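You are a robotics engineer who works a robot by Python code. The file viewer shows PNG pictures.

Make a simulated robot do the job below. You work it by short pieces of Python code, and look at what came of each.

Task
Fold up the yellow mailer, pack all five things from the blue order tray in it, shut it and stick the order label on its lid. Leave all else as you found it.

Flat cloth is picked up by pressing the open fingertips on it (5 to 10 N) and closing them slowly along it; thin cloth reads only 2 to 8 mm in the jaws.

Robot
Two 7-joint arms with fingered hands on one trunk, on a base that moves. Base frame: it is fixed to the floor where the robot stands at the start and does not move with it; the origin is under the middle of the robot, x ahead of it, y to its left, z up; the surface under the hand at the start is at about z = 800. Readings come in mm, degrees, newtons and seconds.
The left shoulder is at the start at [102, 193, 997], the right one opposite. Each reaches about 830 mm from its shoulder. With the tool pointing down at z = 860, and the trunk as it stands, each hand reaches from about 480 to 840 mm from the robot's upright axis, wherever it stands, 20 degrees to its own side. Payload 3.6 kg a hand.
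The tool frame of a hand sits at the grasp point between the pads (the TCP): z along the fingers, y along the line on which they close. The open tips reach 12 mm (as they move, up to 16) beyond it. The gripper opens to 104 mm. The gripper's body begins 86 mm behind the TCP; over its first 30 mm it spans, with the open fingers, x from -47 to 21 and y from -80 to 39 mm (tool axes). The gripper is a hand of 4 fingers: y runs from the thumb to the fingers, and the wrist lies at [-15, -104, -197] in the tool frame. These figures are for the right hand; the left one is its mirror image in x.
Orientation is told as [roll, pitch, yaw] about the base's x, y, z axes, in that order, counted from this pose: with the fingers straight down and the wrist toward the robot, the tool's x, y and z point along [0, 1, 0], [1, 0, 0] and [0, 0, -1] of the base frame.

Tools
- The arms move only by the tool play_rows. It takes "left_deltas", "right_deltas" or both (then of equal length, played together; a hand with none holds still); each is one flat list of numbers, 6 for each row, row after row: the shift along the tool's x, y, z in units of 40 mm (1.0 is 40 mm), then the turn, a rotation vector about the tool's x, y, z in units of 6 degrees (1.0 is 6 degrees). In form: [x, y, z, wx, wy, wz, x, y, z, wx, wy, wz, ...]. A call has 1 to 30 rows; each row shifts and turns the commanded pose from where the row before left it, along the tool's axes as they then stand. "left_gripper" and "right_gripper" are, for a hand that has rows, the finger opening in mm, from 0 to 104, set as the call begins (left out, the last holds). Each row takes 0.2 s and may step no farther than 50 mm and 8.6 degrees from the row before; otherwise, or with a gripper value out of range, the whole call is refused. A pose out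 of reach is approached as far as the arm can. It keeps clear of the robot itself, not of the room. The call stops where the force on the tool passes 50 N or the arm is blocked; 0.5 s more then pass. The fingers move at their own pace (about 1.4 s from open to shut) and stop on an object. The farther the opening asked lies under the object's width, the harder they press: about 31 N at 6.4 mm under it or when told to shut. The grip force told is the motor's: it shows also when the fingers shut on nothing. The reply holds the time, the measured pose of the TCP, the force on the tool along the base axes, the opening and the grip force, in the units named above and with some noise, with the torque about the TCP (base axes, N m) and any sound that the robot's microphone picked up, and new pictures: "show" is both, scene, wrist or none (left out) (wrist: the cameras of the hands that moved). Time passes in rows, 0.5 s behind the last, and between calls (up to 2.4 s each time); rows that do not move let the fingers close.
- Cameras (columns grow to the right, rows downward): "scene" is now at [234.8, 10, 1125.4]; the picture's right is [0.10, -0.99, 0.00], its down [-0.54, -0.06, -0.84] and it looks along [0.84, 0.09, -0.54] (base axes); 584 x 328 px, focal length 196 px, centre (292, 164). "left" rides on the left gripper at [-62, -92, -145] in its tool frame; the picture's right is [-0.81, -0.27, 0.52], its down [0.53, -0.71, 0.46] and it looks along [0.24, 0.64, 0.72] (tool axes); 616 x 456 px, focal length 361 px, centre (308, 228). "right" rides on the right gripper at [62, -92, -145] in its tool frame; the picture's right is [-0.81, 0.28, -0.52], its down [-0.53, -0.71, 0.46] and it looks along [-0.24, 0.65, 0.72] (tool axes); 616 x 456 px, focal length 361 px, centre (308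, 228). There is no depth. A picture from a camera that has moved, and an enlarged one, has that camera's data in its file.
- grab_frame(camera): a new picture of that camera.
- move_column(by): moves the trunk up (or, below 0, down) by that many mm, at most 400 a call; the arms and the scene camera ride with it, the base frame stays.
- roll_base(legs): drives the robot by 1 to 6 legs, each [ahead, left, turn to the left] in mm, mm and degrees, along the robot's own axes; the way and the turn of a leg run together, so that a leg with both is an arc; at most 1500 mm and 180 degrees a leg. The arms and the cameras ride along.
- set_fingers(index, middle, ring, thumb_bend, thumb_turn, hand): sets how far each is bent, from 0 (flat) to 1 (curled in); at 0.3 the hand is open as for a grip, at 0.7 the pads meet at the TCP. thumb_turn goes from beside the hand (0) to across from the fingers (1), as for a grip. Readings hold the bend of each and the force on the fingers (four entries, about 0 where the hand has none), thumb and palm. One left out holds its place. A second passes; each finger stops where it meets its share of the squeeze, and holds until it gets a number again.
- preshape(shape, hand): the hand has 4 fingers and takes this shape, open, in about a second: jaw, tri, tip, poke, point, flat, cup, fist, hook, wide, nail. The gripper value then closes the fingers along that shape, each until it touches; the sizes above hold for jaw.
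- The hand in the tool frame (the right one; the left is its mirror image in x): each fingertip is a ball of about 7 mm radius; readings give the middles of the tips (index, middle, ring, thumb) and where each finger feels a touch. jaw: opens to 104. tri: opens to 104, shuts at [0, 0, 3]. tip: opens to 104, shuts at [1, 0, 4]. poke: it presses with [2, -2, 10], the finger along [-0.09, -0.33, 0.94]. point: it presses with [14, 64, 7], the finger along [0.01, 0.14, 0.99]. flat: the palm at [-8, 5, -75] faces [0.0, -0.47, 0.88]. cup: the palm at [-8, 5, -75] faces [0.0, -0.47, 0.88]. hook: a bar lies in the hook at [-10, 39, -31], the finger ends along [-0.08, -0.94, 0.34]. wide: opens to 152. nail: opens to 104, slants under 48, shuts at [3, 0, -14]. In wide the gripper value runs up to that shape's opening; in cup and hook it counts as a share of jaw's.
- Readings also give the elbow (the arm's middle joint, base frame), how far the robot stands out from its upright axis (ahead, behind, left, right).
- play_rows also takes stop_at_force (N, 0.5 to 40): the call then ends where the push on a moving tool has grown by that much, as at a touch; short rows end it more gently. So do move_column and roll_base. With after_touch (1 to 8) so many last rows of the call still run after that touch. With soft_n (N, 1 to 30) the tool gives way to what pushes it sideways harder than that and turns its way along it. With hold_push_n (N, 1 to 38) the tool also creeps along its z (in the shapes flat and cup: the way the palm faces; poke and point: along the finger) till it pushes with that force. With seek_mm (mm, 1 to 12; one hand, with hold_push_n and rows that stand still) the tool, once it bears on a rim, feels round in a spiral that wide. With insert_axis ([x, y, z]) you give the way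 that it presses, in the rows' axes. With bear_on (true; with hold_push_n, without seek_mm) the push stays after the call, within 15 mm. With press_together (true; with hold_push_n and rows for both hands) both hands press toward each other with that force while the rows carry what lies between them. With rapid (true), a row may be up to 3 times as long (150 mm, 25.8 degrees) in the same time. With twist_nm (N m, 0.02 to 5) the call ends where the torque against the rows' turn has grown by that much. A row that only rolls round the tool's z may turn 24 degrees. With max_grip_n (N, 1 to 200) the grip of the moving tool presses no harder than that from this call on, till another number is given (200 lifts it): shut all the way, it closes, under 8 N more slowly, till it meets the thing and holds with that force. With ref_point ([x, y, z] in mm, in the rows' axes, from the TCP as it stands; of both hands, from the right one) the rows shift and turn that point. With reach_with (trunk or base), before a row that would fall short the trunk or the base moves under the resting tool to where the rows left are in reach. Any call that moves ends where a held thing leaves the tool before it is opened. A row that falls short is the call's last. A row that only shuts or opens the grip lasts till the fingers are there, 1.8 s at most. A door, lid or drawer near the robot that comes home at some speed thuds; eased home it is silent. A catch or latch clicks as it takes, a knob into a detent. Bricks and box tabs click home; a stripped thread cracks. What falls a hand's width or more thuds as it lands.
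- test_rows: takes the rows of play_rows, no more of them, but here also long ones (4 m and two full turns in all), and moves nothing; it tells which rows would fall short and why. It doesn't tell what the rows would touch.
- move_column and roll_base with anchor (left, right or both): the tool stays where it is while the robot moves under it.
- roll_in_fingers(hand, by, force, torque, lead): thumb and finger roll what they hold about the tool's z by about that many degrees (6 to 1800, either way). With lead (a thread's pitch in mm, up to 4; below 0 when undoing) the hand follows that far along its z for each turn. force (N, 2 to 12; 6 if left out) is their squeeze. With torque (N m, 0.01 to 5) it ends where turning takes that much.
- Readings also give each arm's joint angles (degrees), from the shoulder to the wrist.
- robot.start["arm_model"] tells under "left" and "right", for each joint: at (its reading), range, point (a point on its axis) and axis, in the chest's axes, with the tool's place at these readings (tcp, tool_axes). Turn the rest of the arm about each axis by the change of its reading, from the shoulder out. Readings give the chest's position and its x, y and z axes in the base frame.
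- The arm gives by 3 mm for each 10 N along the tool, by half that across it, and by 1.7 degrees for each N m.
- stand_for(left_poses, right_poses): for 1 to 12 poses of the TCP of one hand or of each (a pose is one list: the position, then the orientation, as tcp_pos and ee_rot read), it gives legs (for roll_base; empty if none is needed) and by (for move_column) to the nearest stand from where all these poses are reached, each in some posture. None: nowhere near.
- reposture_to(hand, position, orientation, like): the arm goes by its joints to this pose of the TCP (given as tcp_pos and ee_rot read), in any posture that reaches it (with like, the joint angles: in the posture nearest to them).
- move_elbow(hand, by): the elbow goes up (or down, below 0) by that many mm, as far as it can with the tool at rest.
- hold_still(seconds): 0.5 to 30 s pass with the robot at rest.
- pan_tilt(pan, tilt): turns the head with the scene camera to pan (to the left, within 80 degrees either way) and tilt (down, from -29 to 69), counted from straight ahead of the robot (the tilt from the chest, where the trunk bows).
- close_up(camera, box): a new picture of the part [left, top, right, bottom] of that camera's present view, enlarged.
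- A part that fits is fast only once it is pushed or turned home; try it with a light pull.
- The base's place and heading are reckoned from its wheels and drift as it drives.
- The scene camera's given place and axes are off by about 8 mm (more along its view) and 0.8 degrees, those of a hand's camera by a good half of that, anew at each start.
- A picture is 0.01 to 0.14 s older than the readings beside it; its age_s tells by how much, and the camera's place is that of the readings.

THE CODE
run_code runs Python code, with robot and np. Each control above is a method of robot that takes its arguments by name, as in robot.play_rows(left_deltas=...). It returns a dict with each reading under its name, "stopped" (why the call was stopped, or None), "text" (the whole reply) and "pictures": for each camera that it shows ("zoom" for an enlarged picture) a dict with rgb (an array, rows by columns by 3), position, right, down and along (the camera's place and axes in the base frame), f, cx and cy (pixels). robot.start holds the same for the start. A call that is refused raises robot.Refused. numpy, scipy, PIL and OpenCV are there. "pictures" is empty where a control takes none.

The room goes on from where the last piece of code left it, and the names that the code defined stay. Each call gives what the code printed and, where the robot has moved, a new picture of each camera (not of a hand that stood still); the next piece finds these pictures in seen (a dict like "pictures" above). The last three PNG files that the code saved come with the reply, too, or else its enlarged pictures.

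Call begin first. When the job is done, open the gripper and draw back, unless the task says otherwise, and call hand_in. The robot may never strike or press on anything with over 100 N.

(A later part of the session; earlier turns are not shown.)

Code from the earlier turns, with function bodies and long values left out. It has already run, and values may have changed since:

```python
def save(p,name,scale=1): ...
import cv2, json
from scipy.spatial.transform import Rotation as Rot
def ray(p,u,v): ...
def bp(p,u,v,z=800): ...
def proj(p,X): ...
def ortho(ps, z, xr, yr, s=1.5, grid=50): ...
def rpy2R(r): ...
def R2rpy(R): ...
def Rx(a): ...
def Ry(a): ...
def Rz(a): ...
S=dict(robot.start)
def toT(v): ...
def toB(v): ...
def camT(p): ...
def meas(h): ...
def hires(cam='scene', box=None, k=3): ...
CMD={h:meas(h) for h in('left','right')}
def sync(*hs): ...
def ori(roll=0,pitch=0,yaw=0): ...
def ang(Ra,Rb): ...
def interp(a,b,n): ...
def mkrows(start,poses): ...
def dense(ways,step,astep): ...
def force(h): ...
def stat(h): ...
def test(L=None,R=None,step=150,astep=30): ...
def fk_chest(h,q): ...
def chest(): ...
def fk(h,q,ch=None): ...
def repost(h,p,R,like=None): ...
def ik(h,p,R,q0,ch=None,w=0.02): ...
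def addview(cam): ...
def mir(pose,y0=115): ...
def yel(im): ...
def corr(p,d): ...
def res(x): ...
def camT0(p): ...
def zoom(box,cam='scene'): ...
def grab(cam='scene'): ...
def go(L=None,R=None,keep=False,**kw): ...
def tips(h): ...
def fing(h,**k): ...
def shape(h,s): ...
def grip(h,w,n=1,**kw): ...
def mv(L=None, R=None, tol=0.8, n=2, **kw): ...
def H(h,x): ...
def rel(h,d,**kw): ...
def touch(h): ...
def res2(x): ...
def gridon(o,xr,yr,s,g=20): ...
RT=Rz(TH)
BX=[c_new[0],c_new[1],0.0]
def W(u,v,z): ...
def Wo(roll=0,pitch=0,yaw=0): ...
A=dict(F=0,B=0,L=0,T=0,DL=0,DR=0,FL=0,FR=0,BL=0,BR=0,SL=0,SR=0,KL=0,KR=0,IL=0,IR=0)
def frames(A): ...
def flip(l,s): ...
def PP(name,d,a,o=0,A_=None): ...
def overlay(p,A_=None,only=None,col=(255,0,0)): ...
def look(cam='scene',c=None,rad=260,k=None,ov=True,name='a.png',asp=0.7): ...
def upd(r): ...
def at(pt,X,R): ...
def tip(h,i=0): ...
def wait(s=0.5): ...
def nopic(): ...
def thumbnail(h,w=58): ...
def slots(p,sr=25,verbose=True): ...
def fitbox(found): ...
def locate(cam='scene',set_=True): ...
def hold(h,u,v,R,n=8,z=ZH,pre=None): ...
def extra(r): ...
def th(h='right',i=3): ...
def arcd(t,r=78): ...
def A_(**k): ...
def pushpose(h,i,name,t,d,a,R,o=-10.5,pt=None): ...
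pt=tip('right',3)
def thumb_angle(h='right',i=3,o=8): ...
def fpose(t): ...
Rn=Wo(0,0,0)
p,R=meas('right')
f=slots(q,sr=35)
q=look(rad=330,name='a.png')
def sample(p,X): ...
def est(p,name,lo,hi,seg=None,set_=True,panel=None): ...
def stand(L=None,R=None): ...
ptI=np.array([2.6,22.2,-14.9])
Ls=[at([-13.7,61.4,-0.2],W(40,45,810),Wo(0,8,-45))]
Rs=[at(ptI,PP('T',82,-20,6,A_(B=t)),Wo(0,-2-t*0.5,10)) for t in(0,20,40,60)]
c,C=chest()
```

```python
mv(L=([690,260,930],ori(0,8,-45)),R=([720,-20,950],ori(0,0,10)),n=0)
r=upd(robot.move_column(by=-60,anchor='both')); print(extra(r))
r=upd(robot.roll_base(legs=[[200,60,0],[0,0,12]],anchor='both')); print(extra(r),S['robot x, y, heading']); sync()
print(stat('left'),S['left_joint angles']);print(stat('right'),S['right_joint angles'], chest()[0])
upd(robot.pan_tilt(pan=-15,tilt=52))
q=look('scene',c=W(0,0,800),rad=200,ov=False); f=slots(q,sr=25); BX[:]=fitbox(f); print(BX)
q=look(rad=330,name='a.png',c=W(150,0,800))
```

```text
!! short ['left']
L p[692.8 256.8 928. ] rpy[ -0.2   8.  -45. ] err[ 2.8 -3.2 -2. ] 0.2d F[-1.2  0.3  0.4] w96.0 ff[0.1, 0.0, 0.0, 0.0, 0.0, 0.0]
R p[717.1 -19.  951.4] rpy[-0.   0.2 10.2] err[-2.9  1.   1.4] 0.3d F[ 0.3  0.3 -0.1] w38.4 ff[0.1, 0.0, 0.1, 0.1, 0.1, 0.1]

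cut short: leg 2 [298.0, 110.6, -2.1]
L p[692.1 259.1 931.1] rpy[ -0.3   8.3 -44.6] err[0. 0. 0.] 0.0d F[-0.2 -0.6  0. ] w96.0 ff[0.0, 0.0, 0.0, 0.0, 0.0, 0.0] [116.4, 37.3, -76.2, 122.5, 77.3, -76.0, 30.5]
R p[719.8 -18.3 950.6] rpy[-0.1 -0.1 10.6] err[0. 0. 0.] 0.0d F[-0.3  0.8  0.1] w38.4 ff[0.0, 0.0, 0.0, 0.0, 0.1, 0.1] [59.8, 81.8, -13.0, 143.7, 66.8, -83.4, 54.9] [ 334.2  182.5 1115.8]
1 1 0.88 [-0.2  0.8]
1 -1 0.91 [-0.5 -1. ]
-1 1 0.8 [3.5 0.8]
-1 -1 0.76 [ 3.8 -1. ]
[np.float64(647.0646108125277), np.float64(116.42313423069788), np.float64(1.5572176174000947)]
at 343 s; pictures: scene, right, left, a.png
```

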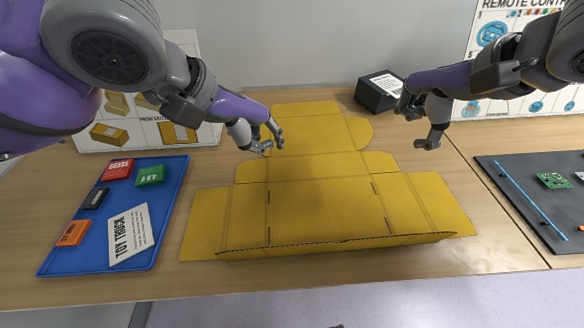

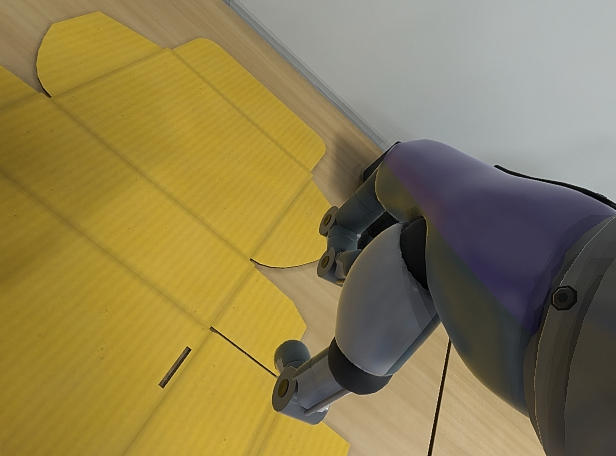

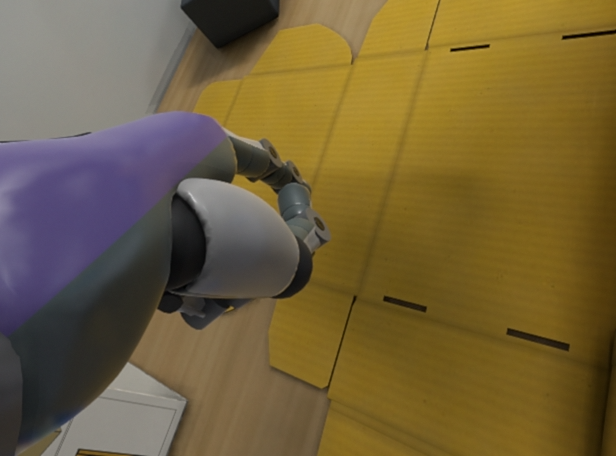

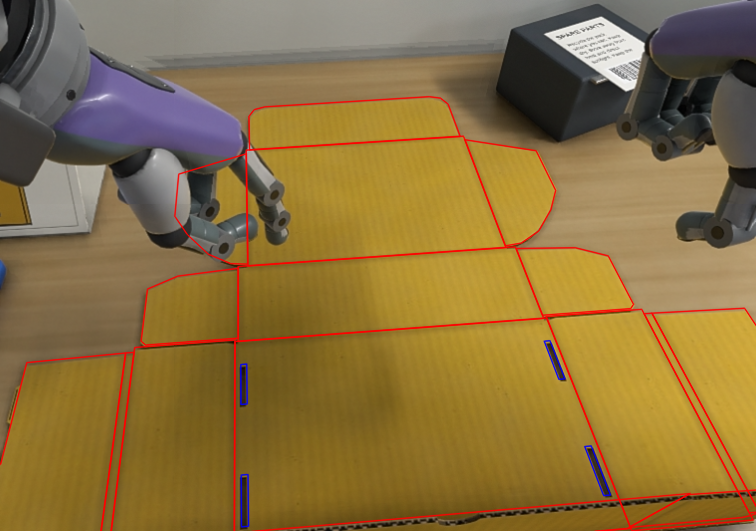

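```python
BX[0]=645.3
mv(R=([860,40,930],ori(0,-2,5)),n=0)
shape('right','nail'); grip('right',30,7); fing('right',thumb_turn=0.15,thumb_bend=0.3); wait(1); print(S['right_fingertips'],S['right_bend'])
hold('left',52,45,Wo(0,8,-50),n=14)
Rn=Wo(0,-2,0); ptI=tip('right',0)
print(test(R=[at(ptI,W(406,-20,860),Rn),at(ptI,W(406,-20,808),Rn)]))
mv(R=[at(ptI,W(406,-20,860),Rn),at(ptI,W(406,-20,818),Rn)])
print(S['right_joint angles'])
q=look('right',c=tips('right')[0],rad=110,name='b.png',ov=True)
q=look(rad=200,name='a.png',c=W(350,0,820))
```

```text
R p[858.4  40.4 930.8] rpy[-0.4 -1.7  5.2] err[-1.6  0.4  0.8] 0.5d F[ 1.1  0.2 -1. ] w38.4 ff[0.0, 0.0, 0.0, 0.1, 0.0, 0.0]
[[1.8, 22.2, -13.9], [-9.2, -3.9, -46.8], [-24.8, -7.5, -55.0], [76.5, -53.6, -25.8]] [0.7, 0.93, 0.95, 0.3, 0.45]
L p[667.5 218.7 832.4] rpy[ -0.2   7.9 -48.8] err[ 2.   1.3 -0.4] 0.4d F[-0.5  0.1 -0.6] w96.0 ff[0.0, 0.0, 0.0, 0.1, 0.0, 0.1]
  >> stopped in row 10 (left hand): FORCE
L p[667.2 217.6 815.3] rpy[ -0.4   6.2 -48.8] err[ 0.5 -0.8 -2.9] 1.6d F[-2.8  2.4 11.1] w96.3 ff[11.2, 0.0, 0.0, 0.0, 0.0, 0.0]
[697.2 162.3 808.8]
every row is in reach
right fingertips at the last pose, as now bent (base frame): [[1047.0, -117.0, 809.0], [1019.0, -123.0, 841.0], [1012.0, -138.0, 849.0], [1005.0, -7.0, 852.0]]
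R p[1030.9  105.3  802. ] rpy[ 0.1 -2.1  1.4] err[ 0.9  0.3 -1.3] 0.2d F[-0.4  0.3  0. ] w111.2 ff[0.0, 0.0, 0.0, 0.0, 0.0, 0.0]
[92.3, 20.9, -45.9, 57.0, 28.2, -64.8, 33.8]
at 360 s; pictures: scene, right, left, b.png, a.png
```

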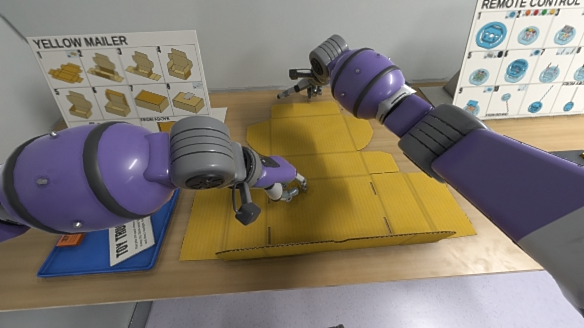

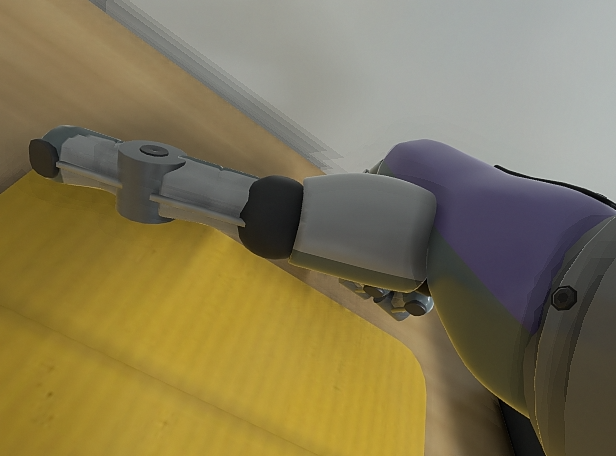

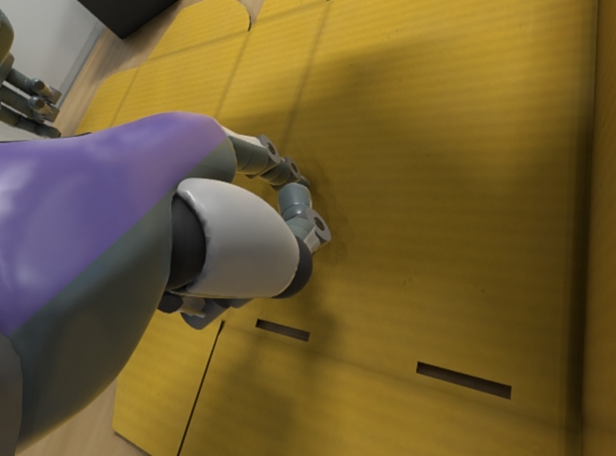

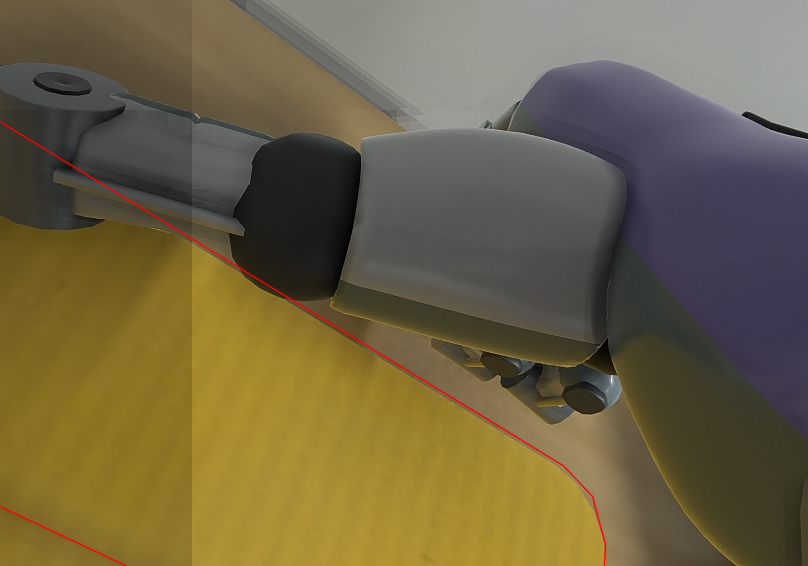

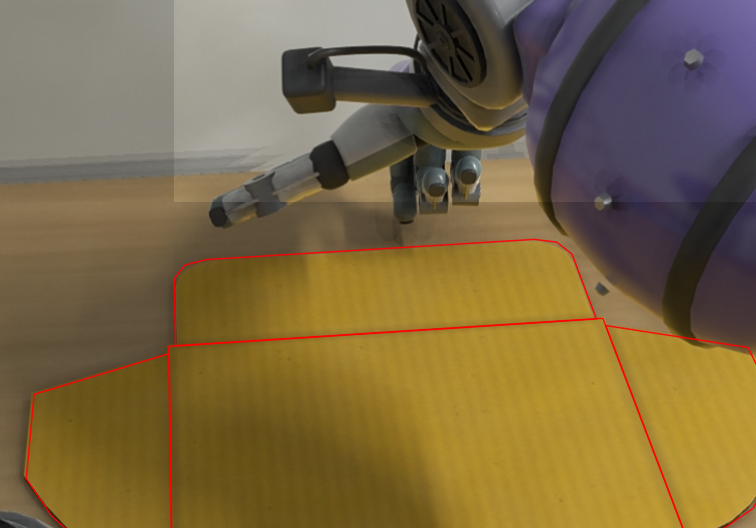

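```python
rel('right',[0,0,-14],step=1,stop_at_force=2); th('right',0); print(S['right_fingertips'])
p,R=meas('right'); CMD['right']=(p,R)
for k in range(1,9):
    go(R=(p+[-2.5*k,0,0.2],R),keep=True,step=1.3,quiet=True); th('right',0)
    if force('right')[0]>3.5: break
print(S['right_fingertips'])
q=look(rad=120,name='a.png',c=W(370,0,820))
```

```text
>> stopped in row 13 (right hand): FORCE
R p[1031.6  104.4  792.3] rpy[ 0.1 -2.1  1.4] err[ 0.7 -1.   4.3] 0.0d F[0.3 0.7 1.7] w110.7 ff[1.8, 0.0, 0.0, 0.0, 0.0, 0.0]
   tip [407.6 -20.8 807. ] touch [[6.4, 18.0, -7.4], None, None, None] F [0.3 0.7 1.7] ff [1.8, 0.0, 0.0, 0.0, 0.0, 0.0]
[[1.8, 22.2, -13.9], [-9.2, -3.9, -46.8], [-24.8, -7.5, -55.0], [102.2, -38.2, -60.1]]
   tip [405.  -20.8 806.6] touch [[5.8, 17.8, -6.9], None, None, None] F [0.1 1.1 1.5] ff [1.8, 0.0, 0.0, 0.1, 0.0, 0.0]
   tip [402.6 -19.7 807.1] touch [[6.6, 18.2, -6.8], None, None, None] F [0.5 0.2 0.9] ff [1.2, 0.1, 0.1, 0.0, 0.0, 0.0]
   tip [400.3 -20.6 808.5] touch [[6.0, 17.6, -6.8], None, None, None] F [0.7 0.7 0.6] ff [1.0, 0.1, 0.0, 0.1, 0.1, 0.1]
   tip [397.7 -22.  807.5] touch [[5.8, 17.8, -6.6], None, None, None] F [0.6 0.6 2. ] ff [2.0, 0.0, 0.0, 0.1, 0.0, 0.1]
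   tip [396.9 -20.8 807.6] touch [[5.3, 17.5, -7.2], None, None, None] F [2.6 1.1 1.7] ff [2.5, 0.0, 0.0, 0.0, 0.1, 0.0]
   tip [395.4 -19.7 808.1] touch [[2.7, 20.1, -8.1], None, None, None] F [3.2 0.6 1.1] ff [3.6, 0.0, 0.0, 0.0, 0.0, 0.0]
   tip [394.4 -19.9 805.9] touch [[1.2, 20.9, -8.1], None, None, None] F [3.8 0.1 2.8] ff [5.4, 0.0, 0.0, 0.1, 0.0, 0.1]
[[1.4, 25.7, -12.5], [-9.2, -3.9, -46.8], [-24.8, -7.5, -55.0], [102.2, -38.2, -60.1]]
at 368 s; pictures: scene, right, a.png
```

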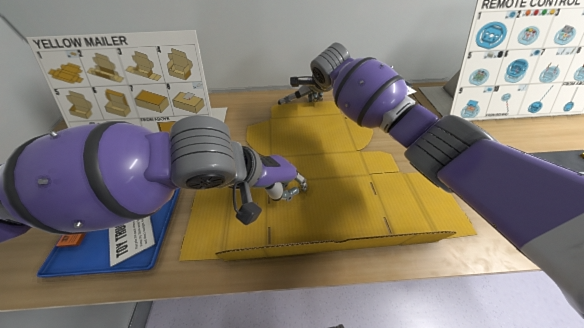

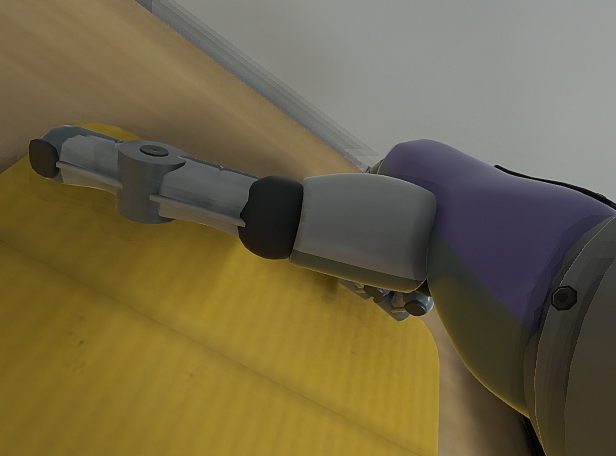

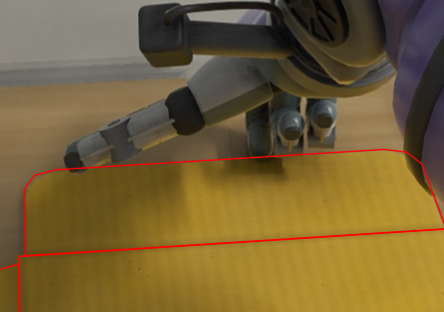

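```python
p0,R0c=CMD['right']
ptN=np.array([2.0,18.0,-7.5])
N0=p0+R0c@ptN
HB=W(82,0,801); eu=Rz(BX[2])[:,0]; ev=Rz(BX[2])[:,1]; ez=np.array([0,0,1.])
r0=(N0-HB)@eu; v0=(N0-HB)@ev; print(r0,N0)
def lidpose(t,r):
    X=HB+ev*v0+r*(eu*np.cos(np.radians(t))+ez*np.sin(np.radians(t)))+ez*(N0[2]-801)
    return at(ptN,X,Rot.from_rotvec(ev*np.radians(-0.8*t)).as_matrix()@R0c)
r=r0; prev=0
for t in(1.5,3,6,10,15,20,25,30):
    go(R=[lidpose(x,r) for x in np.linspace(prev,t,5)[1:]],keep=True,quiet=True); prev=t
    F=force('right'); er=eu*np.cos(np.radians(t))+ez*np.sin(np.radians(t)); et=-eu*np.sin(np.radians(t))+ez*np.cos(np.radians(t))
    ff=S['right_finger forces'][0]
    print(t,round(r,1),'rad',round(F@er,1),'tan',round(F@et,1),'ff',ff,S.get('right_touch',[0])[0],S['right_fingertips'][0])
    if ff<0.3: break
    r-=np.clip((4-ff)*1.0,-1,2.5)
A['B']=t
q=look(rad=330,name='a.png',c=W(200,0,860))
```

```text
304.09755723063034 [1031.8  106.8  800.7]
1.5 304.1 rad 3.3 tan -0.5 ff 3.3 [-0.9, 22.4, -6.5] [1.4, 25.7, -12.5]
3 303.4 rad 2.2 tan -0.0 ff 3.7 [-3.0, 22.1, -5.3] [1.4, 25.7, -12.5]
6 303.1 rad 4.0 tan -0.7 ff 3.7 [-3.3, 22.5, -6.7] [1.9, 26.0, -12.4]
10 302.8 rad 3.1 tan -1.3 ff 3.4 [-3.4, 22.0, -7.1] [0.9, 25.4, -12.2]
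15 302.2 rad 4.4 tan 0.5 ff 3.6 [-2.4, 23.1, -6.0] [1.2, 27.4, -11.7]
20 301.8 rad 4.5 tan -0.9 ff 4.6 [-2.6, 23.9, -5.8] [1.2, 27.4, -11.7]
25 302.4 rad 0.3 tan -0.4 ff 0.0 0 [2.4, 22.0, -14.2]
at 377 s; pictures: scene, right, left, a.png
```

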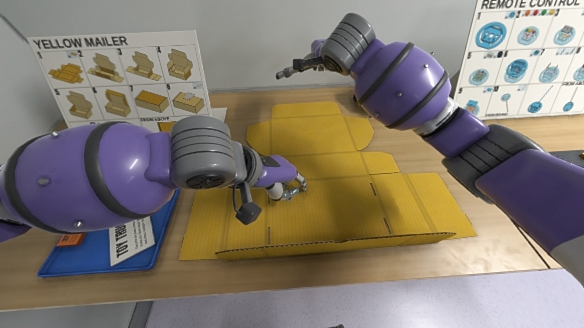

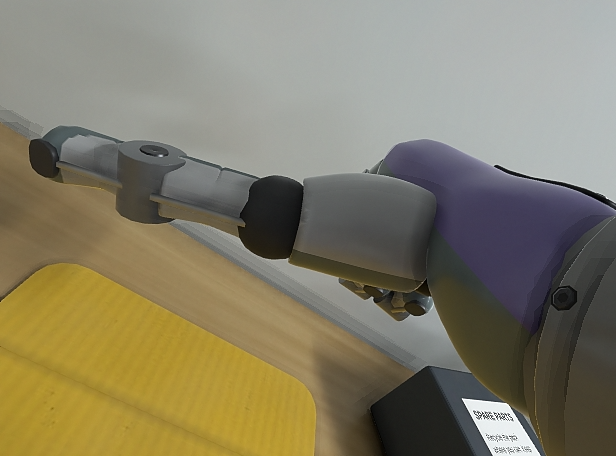

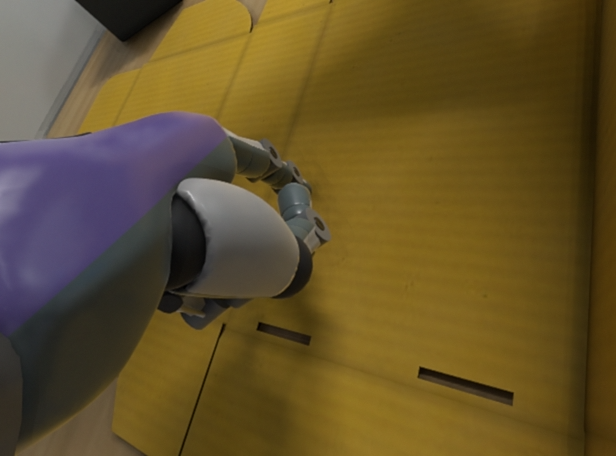

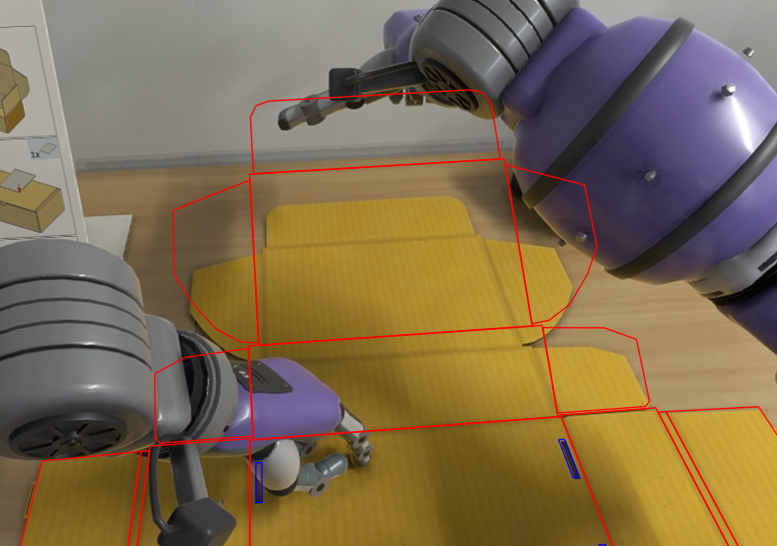

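```python
A['B']=0
q=look(rad=230,name='a.png',c=W(250,0,800))
q=look('right',c=W(350,0,800),rad=170,name='b.png',ov=True)
```

```text
at 377 s; pictures: a.png, b.png
```

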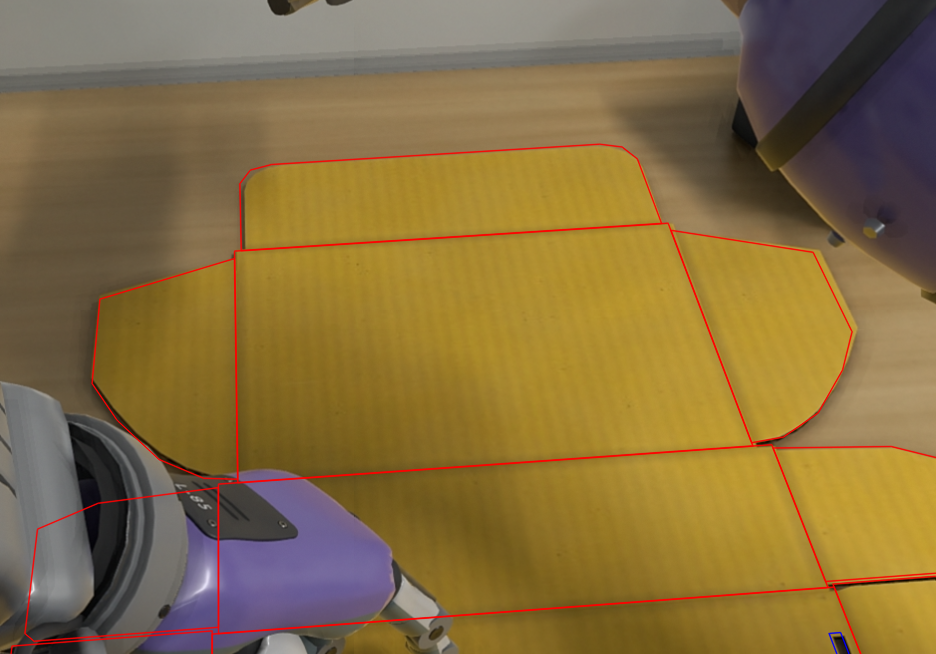

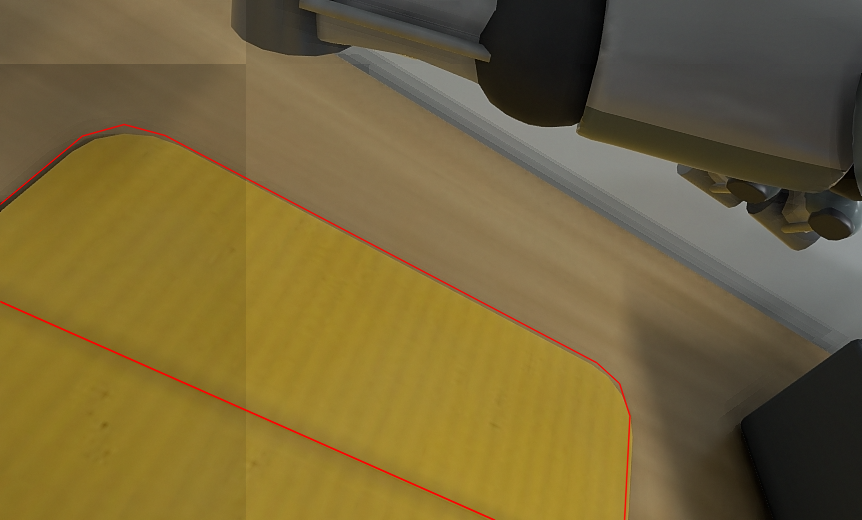

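```python
Rn=Wo(0,-1,18); ptI=np.array([1.8,22.2,-13.9])
mv(R=[at(ptI,W(408,-20,860),Rn),at(ptI,W(406,-20,816),Rn)],n=1)
rel('right',[0,0,-14],step=1,stop_at_force=2.5); th('right',0)
p,R=meas('right'); CMD['right']=(p,R)
for k in range(2,11):
    go(R=(p+[-2.5*k,0,-0.6],R),keep=True,step=2.5,quiet=True); th('right',0)
    if force('right')[0]>5: break
print(S['right_fingertips'])
q=look(rad=120,name='a.png',c=W(370,0,820))
```

```text
R p[1032.3   97.9  800.5] rpy[-0.3 -1.  19.2] err[ 0.7 -0.6 -1.2] 0.5d F[ 1.1 -0.1  0. ] w111.2 ff[0.0, 0.0, 0.1, 0.1, 0.0, 0.0]
  >> stopped in row 12 (right hand): FORCE
R p[1030.9   99.2  792.8] rpy[-0.4 -1.1 19.2] err[-1.4  1.3  6.3] 0.1d F[0.6 0.1 1.4] w110.8 ff[1.3, 0.1, 0.0, 0.1, 0.0, 0.1]
   tip [405.  -18.7 807.4] touch [[5.6, 17.9, -7.1], None, None, None] F [0.6 0.1 1.4] ff [1.3, 0.1, 0.0, 0.1, 0.0, 0.1]
   tip [400.  -19.6 807.3] touch [[6.3, 18.6, -7.1], None, None, None] F [ 0.9 -0.6  2.8] ff [2.7, 0.0, 0.1, 0.1, 0.0, 0.0]
   tip [396.4 -20.6 808.1] touch [[5.4, 17.8, -7.1], None, None, None] F [0.6 0.2 1.7] ff [1.9, 0.0, 0.1, 0.1, 0.1, 0.0]
   tip [394.9 -20.  808.8] touch [[5.2, 18.5, -6.7], None, None, None] F [2.  0.5 1.5] ff [2.6, 0.0, 0.0, 0.0, 0.0, 0.0]
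   tip [394.4 -19.7 807.3] touch [[5.5, 20.6, -5.9], None, None, None] F [ 3.3 -0.   3. ] ff [4.6, 0.0, 0.0, 0.0, 0.0, 0.1]
   tip [394.4 -19.3 808.2] touch [[4.3, 22.0, -7.0], None, None, None] F [ 3.4 -0.3  2.2] ff [5.3, 0.0, 0.0, 0.0, 0.1, 0.0]
   tip [395.1 -20.7 807.2] touch [[3.8, 22.8, -7.6], None, None, None] F [6.3 0.5 2.9] ff [7.6, 0.1, 0.0, 0.0, 0.0, 0.0]
[[0.9, 26.7, -12.6], [-9.2, -3.9, -46.8], [-24.8, -7.5, -55.0], [102.2, -38.2, -60.1]]
at 386 s; pictures: scene, right, a.png
```

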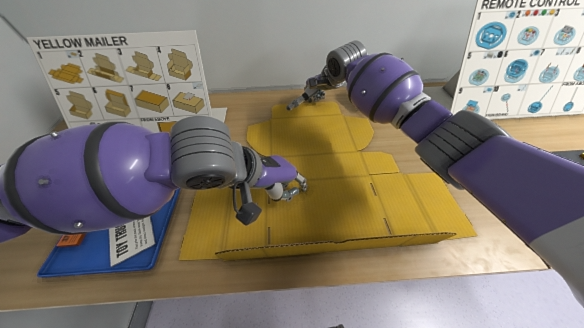

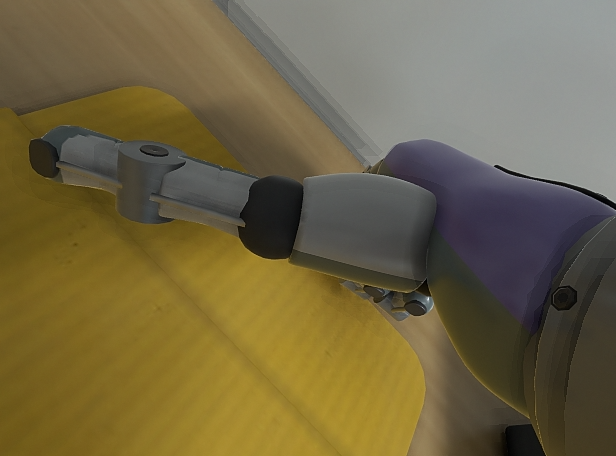

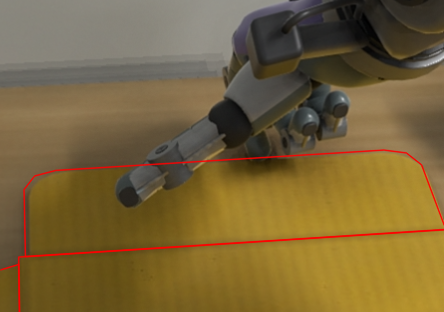

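```python
def rotabout(pose,X,axis,a):
    Q=Rot.from_rotvec(np.array(axis,float)*np.radians(a)).as_matrix(); return (X+Q@(pose[0]-X),Q@pose[1])
pm,Rm=meas('right'); Npt=pm+Rm@np.array([4,21.5,-6.3])
ps=CMD['right']
go(R=[rotabout(ps,Npt,ev,a) for a in(2,4,6,8)],keep=True,quiet=True); th('right',0); print(S['right_fingertips'][0])
ps=CMD['right']
def sh(pose,d): return (pose[0]+np.array(d,float),pose[1])
go(R=[sh(rotabout(ps,Npt,ev,a),[0,0,z]) for a,z in((0,3),(2,7),(5,12),(8,17),(10,22))],keep=True,quiet=True); th('right',0); print(S['right_fingertips'][0])
ps=CMD['right']
go(R=sh(ps,[3,0,0]),keep=True,quiet=True); th('right',0); print(S['right_fingertips'][0])
q=look(rad=120,name='a.png',c=W(370,0,820))
```

```text
tip [394.7 -20.3 806.1] touch [[4.0, 23.9, -6.1], None, None, None] F [ 5.3 -0.8  1.7] ff [7.1, 0.1, 0.1, 0.0, 0.1, 0.1]
[0.9, 26.7, -12.6]
   tip [394.4 -19.4 826. ] touch [[3.5, 25.5, -5.2], None, None, None] F [ 6.6 -1.  -0.5] ff [5.8, 0.0, 0.0, 0.0, 0.0, 0.0]
[1.2, 27.0, -11.8]
  >> right hand out of reach, approached as far as the arm can: row 1 (row 1: the arm is stretched; short by 3.0 mm and 0.0 degrees)
   tip [394.8 -19.7 826.7] touch [[5.1, 25.0, -5.3], None, None, None] F [ 5.6  0.1 -0.7] ff [5.6, 0.1, 0.1, 0.0, 0.0, 0.0]
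[1.0, 27.2, -12.5]
at 389 s; pictures: scene, right, a.png
```

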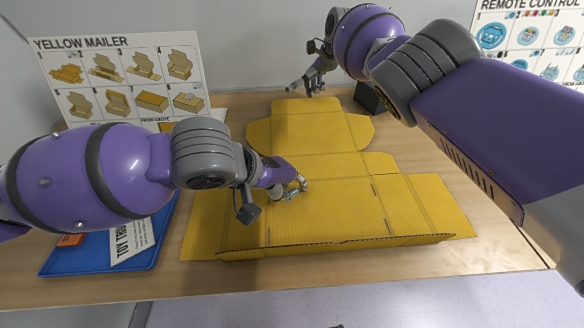

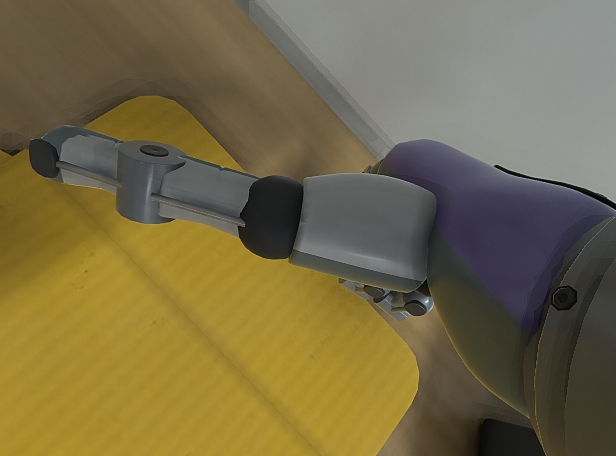

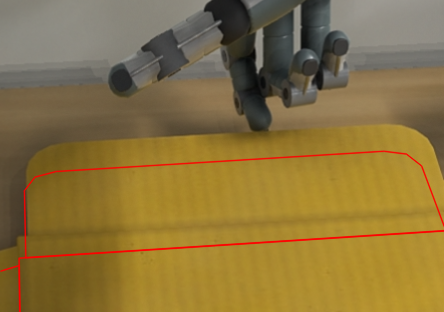

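```python
p,R=meas('right')
go(R=[(p+[0,0,-16],R)],step=4,quiet=True)
p,R=meas('right'); R2=Wo(0,4,18)
go(R=[at(ptI,W(408,-20,812),R2),at(ptI,W(408,-20,835),R2)],step=5)
fing('right',thumb_turn=0.15,thumb_bend=0.85); wait(1); print(S['right_fingertips'])
rel('left',[0,0,40],quiet=True)
hold('left',296,35,Wo(0,5,-50),n=18,pre=W(150,40,860))
q=look(rad=300,name='a.png',c=W(250,0,860))
```

```text
R p[1032.8   99.2  822.4] rpy[-0.1  4.5 19.7] err[ 0.2  1.1 -0.3] 0.5d F[ 0.4 -0.  -0.1] w111.2 ff[0.1, 0.0, 0.0, 0.0, 0.0, 0.0]
[[2.2, 21.2, -14.6], [-9.2, -3.9, -46.8], [-24.8, -7.5, -55.0], [64.3, 28.4, -43.6]]
  !! short ['left']
L p[906.1 213.  830.2] rpy[ -0.1   5.1 -48.3] err[-3.2 -1.2  0.4] 0.2d F[0.2 0.4 0.1] w0.0 ff[0.0, 0.0, 0.0, 0.0, 0.1, 0.0]
  >> stopped in row 11 (left hand): FORCE
L p[910.4 213.6 810.2] rpy[ -0.3   2.8 -48.4] err[ 2.   1.2 -4. ] 2.0d F[-2.9  4.2 14.9] w96.1 ff[15.5, 0.0, 0.1, 0.0, 0.1, 0.0]
[940.6 157.7 808.1]
at 402 s; pictures: scene, right, left, a.png
```

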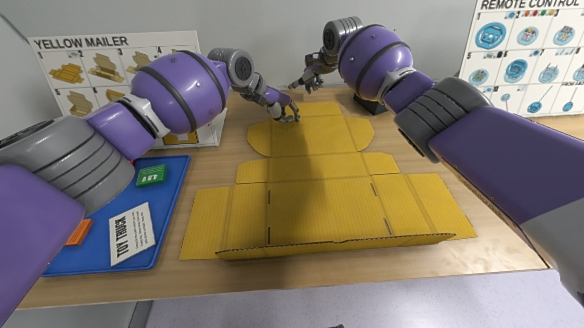

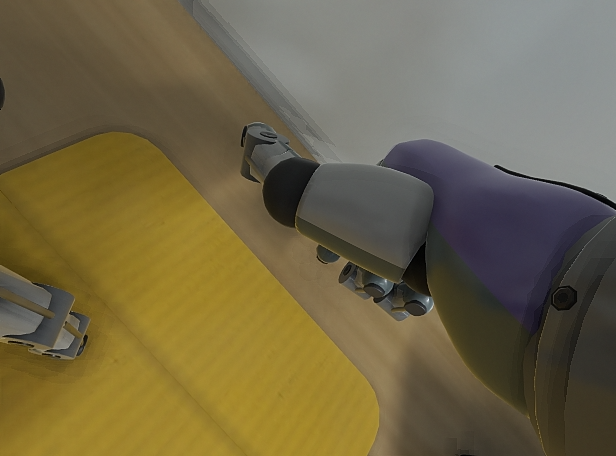

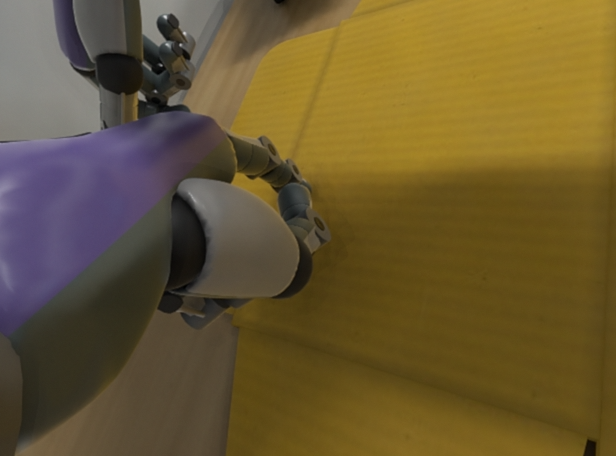

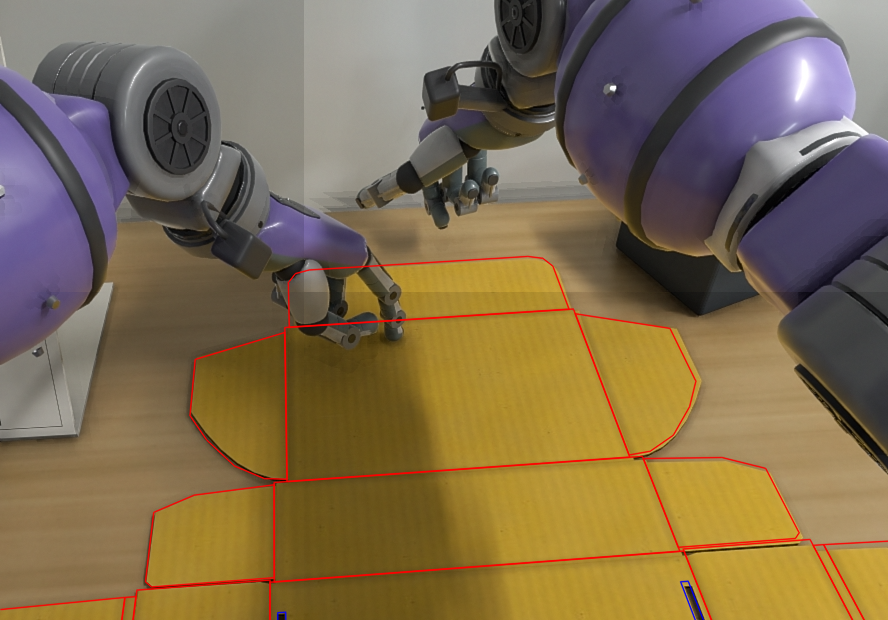

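```python
Rn=Wo(0,5,18)
mv(R=[at(ptI,W(405,-20,816),Rn)],n=1)
rel('right',[0,0,-14],step=1,stop_at_force=2.5); th('right',0)
p,R=meas('right'); CMD['right']=(p,R)
for k in range(2,12):
    go(R=(p+[-2.5*k,0,-0.6],R),keep=True,step=2.5,quiet=True); th('right',0)
    if force('right')[0]>7.5: break
print(S['right_fingertips'][0])
p0,Rc=CMD['right']
def tarc(t,ex=0): return (p0-eu*(74*(1-np.cos(np.radians(t)))+ex*np.cos(np.radians(t)))+ez*(74-ex)*np.sin(np.radians(t)),Rc)
# the commanded pose lies inside the arc by the finger's deflection; carry that offset round with the flap
dfl=9.0
def tarc(t):
    c,s=np.cos(np.radians(t)),np.sin(np.radians(t)); return (p0+eu*((74-dfl)*c-(74-dfl))+ez*((74-dfl)*s+min(t,20)*0.15),Rc)
go(R=[tarc(t) for t in range(3,25,3)],keep=True,quiet=True); th('right',0)
if S['right_finger forces'][0]>1:
    go(R=[tarc(t) for t in range(27,49,3)],keep=True,quiet=True); th('right',0)
A['T']=45
q=look(rad=200,name='a.png',c=W(330,0,830))
```

```text
R p[1029.9   98.4  804.6] rpy[ 0.1  4.9 19.7] err[0.6 0.4 0.5] 0.2d F[ 0.8 -0.   0.2] w53.7 ff[0.0, 0.0, 0.0, 0.0, 0.1, 0.0]
  >> stopped in row 12 (right hand): FORCE
R p[1030.1   98.1  793.3] rpy[ 0.1  4.7 19.7] err[ 0.3 -0.3  2.7] 0.2d F[0.  0.4 0.9] w53.7 ff[0.9, 0.0, 0.0, 0.0, 0.0, 0.0]
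   tip [404.7 -19.7 806.1] touch [[5.1, 25.4, -7.4], None, None, None] F [0.  0.4 0.9] ff [0.9, 0.0, 0.0, 0.0, 0.0, 0.0]
   tip [399.2 -20.8 807.2] touch [[4.9, 24.2, -6.8], None, None, None] F [ 0.  -0.1  1.5] ff [2.0, 0.0, 0.1, 0.0, 0.1, 0.0]
   tip [398.4 -20.2 808.4] touch [[5.7, 24.5, -7.3], None, None, None] F [ 1.3 -0.3  2.5] ff [2.5, 0.1, 0.0, 0.0, 0.0, 0.0]
   tip [394.5 -19.6 807.3] touch [[4.7, 23.5, -8.7], None, None, None] F [1.1 0.7 2.3] ff [3.0, 0.0, 0.1, 0.0, 0.1, 0.1]
   tip [396.2 -20.  807.5] touch [[4.4, 21.4, -6.9], None, None, None] F [2.  0.1 3.6] ff [4.4, 0.0, 0.1, 0.0, 0.1, 0.0]
   tip [395.1 -18.4 807. ] touch [[4.5, 20.3, -7.0], None, None, None] F [4.2 0.7 3. ] ff [5.3, 0.0, 0.1, 0.0, 0.0, 0.1]
   tip [394.3 -20.2 807.1] touch [[4.1, 23.6, -6.1], None, None, None] F [ 6.9 -1.1  4. ] ff [9.2, 0.0, 0.1, 0.0, 0.0, 0.0]
   tip [395.2 -20.9 808. ] touch [[3.8, 23.9, -6.3], None, None, None] F [ 7.3 -1.5  4.4] ff [9.9, 0.0, 0.0, 0.0, 0.0, 0.1]
   tip [393.9 -19.6 808.3] touch [[3.8, 26.4, -5.2], None, None, None] F [ 9.9 -1.1  4.8] ff [12.3, 0.0, 0.0, 0.1, 0.0, 0.0]
[1.5, 29.3, -13.1]
   tip [379.1 -18.8 835.2] touch None F [-0.7  0.4  0.1] ff [0.0, 0.0, 0.0, 0.1, 0.0, 0.0]
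at 415 s; pictures: scene, right, left, a.png
```

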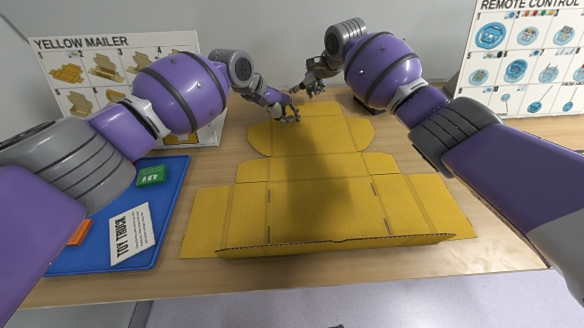

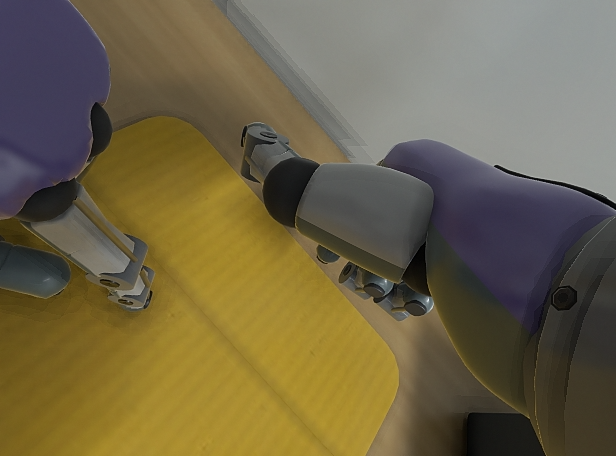

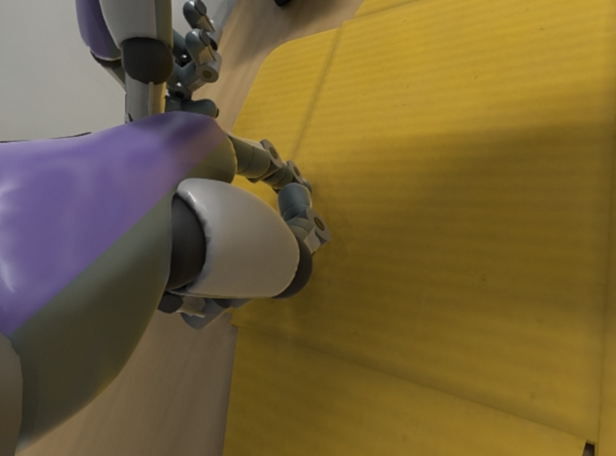

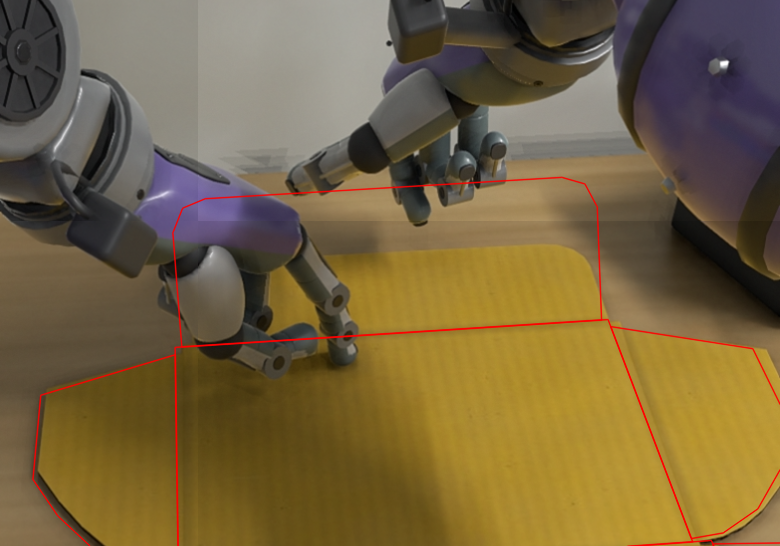

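```python
A['T']=0
q=look('right',c=W(360,-40,800),rad=110,name='a.png',ov=True)
q=look('left',c=W(370,-60,800),rad=70,name='b.png',ov=True)
```

```text
at 415 s; pictures: a.png, b.png
```

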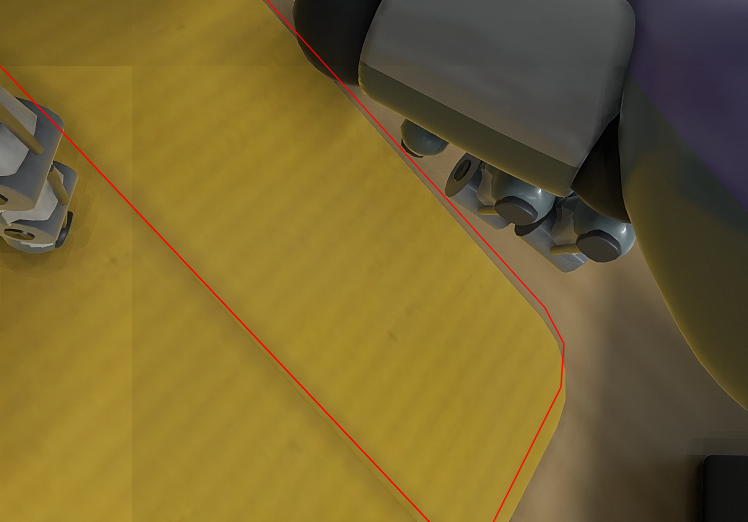

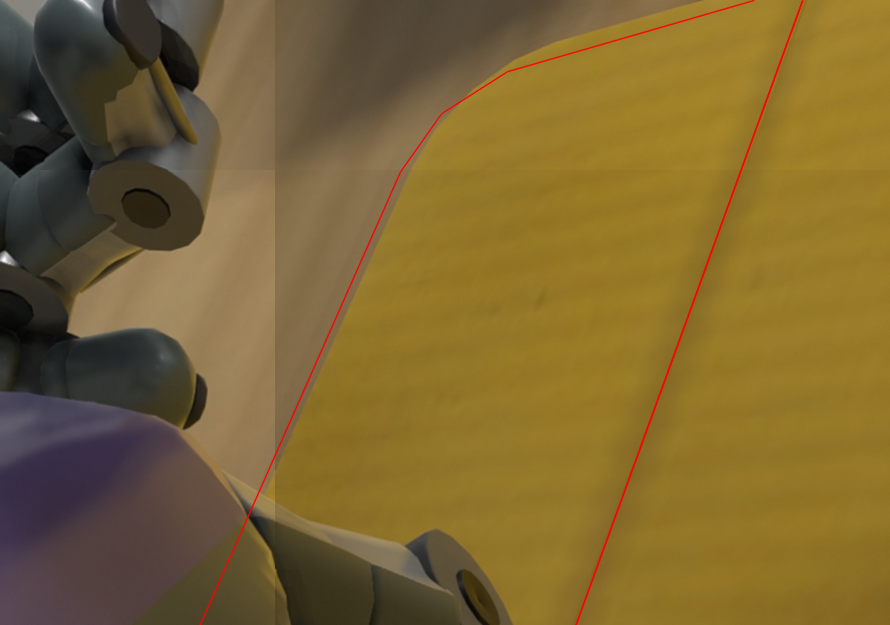

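```python
Rn=Wo(0,7,5)
mv(R=[at(ptI,W(405,-20,835),Rn),at(ptI,W(403,-20,814),Rn)],n=1)
rel('right',[0,0,-14],step=1,stop_at_force=2.5); th('right',0)
p,R=meas('right'); CMD['right']=(p,R)
for k in range(2,12):
    go(R=(p+[-2.5*k,0,-0.6],R),keep=True,step=2.5,quiet=True); th('right',0)
    if force('right')[0]>5.5: break
print(S['right_fingertips'][0])
p0,Rc=CMD['right']
for dz,du in((3,0),(6,0.5),(9,1),(12,1.5),(15,2.5),(18,3.5)):
    go(R=(p0+ez*dz-eu*du,Rc),keep=True,step=1.5,quiet=True); th('right',0); print(S['right_fingertips'][0])
    if S['right_finger forces'][0]<0.5: break
q=look('left',c=W(390,-30,810),rad=70,name='b.png',ov=True)
```

```text
R p[1024.9  102.9  802.6] rpy[0.  7.  6.4] err[-0.4  0.  -0.3] 0.2d F[-0.2 -0.2  0.4] w53.8 ff[0.1, 0.1, 0.1, 0.0, 0.1, 0.0]
  >> stopped in row 10 (right hand): FORCE
R p[1023.6  102.5  795.6] rpy[-0.   6.8  6.5] err[-1.3 -0.4  7. ] 0.2d F[0.3 0.2 1.5] w53.3 ff[1.1, 0.0, 0.0, 0.1, 0.0, 0.0]
   tip [400.8 -20.6 807.1] touch [[4.3, 25.9, -6.8], None, None, None] F [0.3 0.2 1.5] ff [1.1, 0.0, 0.0, 0.1, 0.0, 0.0]
   tip [397.3 -20.9 807.3] touch [[5.1, 26.8, -7.3], None, None, None] F [ 1.4 -1.3  1.2] ff [1.6, 0.1, 0.1, 0.0, 0.1, 0.0]
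   tip [396.6 -20.  808.3] touch [[1.9, 18.4, -8.7], None, None, None] F [2.1 0.9 0.4] ff [1.7, 0.1, 0.0, 0.0, 0.0, 0.1]
   tip [395.2 -19.2 807.6] touch [[1.8, 21.2, -8.7], None, None, None] F [4.3 0.8 0.9] ff [3.7, 0.1, 0.0, 0.0, 0.0, 0.0]
   tip [394.9 -21.4 807.8] touch [[1.4, 23.1, -8.1], None, None, None] F [ 5.2 -0.2  3.2] ff [6.2, 0.0, 0.0, 0.0, 0.2, 0.0]
   tip [394.9 -20.  808.6] touch [[0.6, 25.0, -6.5], None, None, None] F [ 7.6 -0.   3.7] ff [8.5, 0.0, 0.0, 0.0, 0.1, 0.1]
[0.4, 28.6, -13.8]
   tip [392.8 -20.6 808.4] touch [[1.6, 25.9, -5.6], None, None, None] F [7.6 0.1 1.2] ff [7.9, 0.0, 0.1, 0.0, 0.1, 0.0]
[1.0, 28.5, -12.1]
   tip [394.3 -21.  811.7] touch [[1.5, 26.7, -4.6], None, None, None] F [7.3 0.6 0.5] ff [7.8, 0.0, 0.0, 0.0, 0.0, 0.1]
[0.8, 30.2, -12.3]
   tip [393.4 -20.7 813.6] touch [[3.3, 26.7, -4.8], None, None, None] F [ 7.   1.1 -1.3] ff [6.4, 0.1, 0.1, 0.1, 0.0, 0.1]
[0.8, 30.2, -12.3]
   tip [391.2 -20.7 815.4] touch [[3.8, 26.0, -5.1], None, None, None] F [ 4.7 -0.1 -0.9] ff [5.1, 0.1, 0.0, 0.0, 0.0, 0.1]
[0.5, 27.7, -12.0]
   tip [392.6 -20.8 818.9] touch [[4.8, 26.8, -3.5], None, None, None] F [ 6.8  2.7 -1.6] ff [6.6, 0.0, 0.1, 0.0, 0.0, 0.0]
[1.3, 29.1, -12.1]
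   tip [391.6 -20.9 821.6] touch [[3.9, 27.0, -3.9], None, None, None] F [ 7.   1.2 -0.8] ff [6.6, 0.0, 0.1, 0.0, 0.0, 0.0]
[1.3, 29.1, -12.1]
at 427 s; pictures: scene, right, b.png
```

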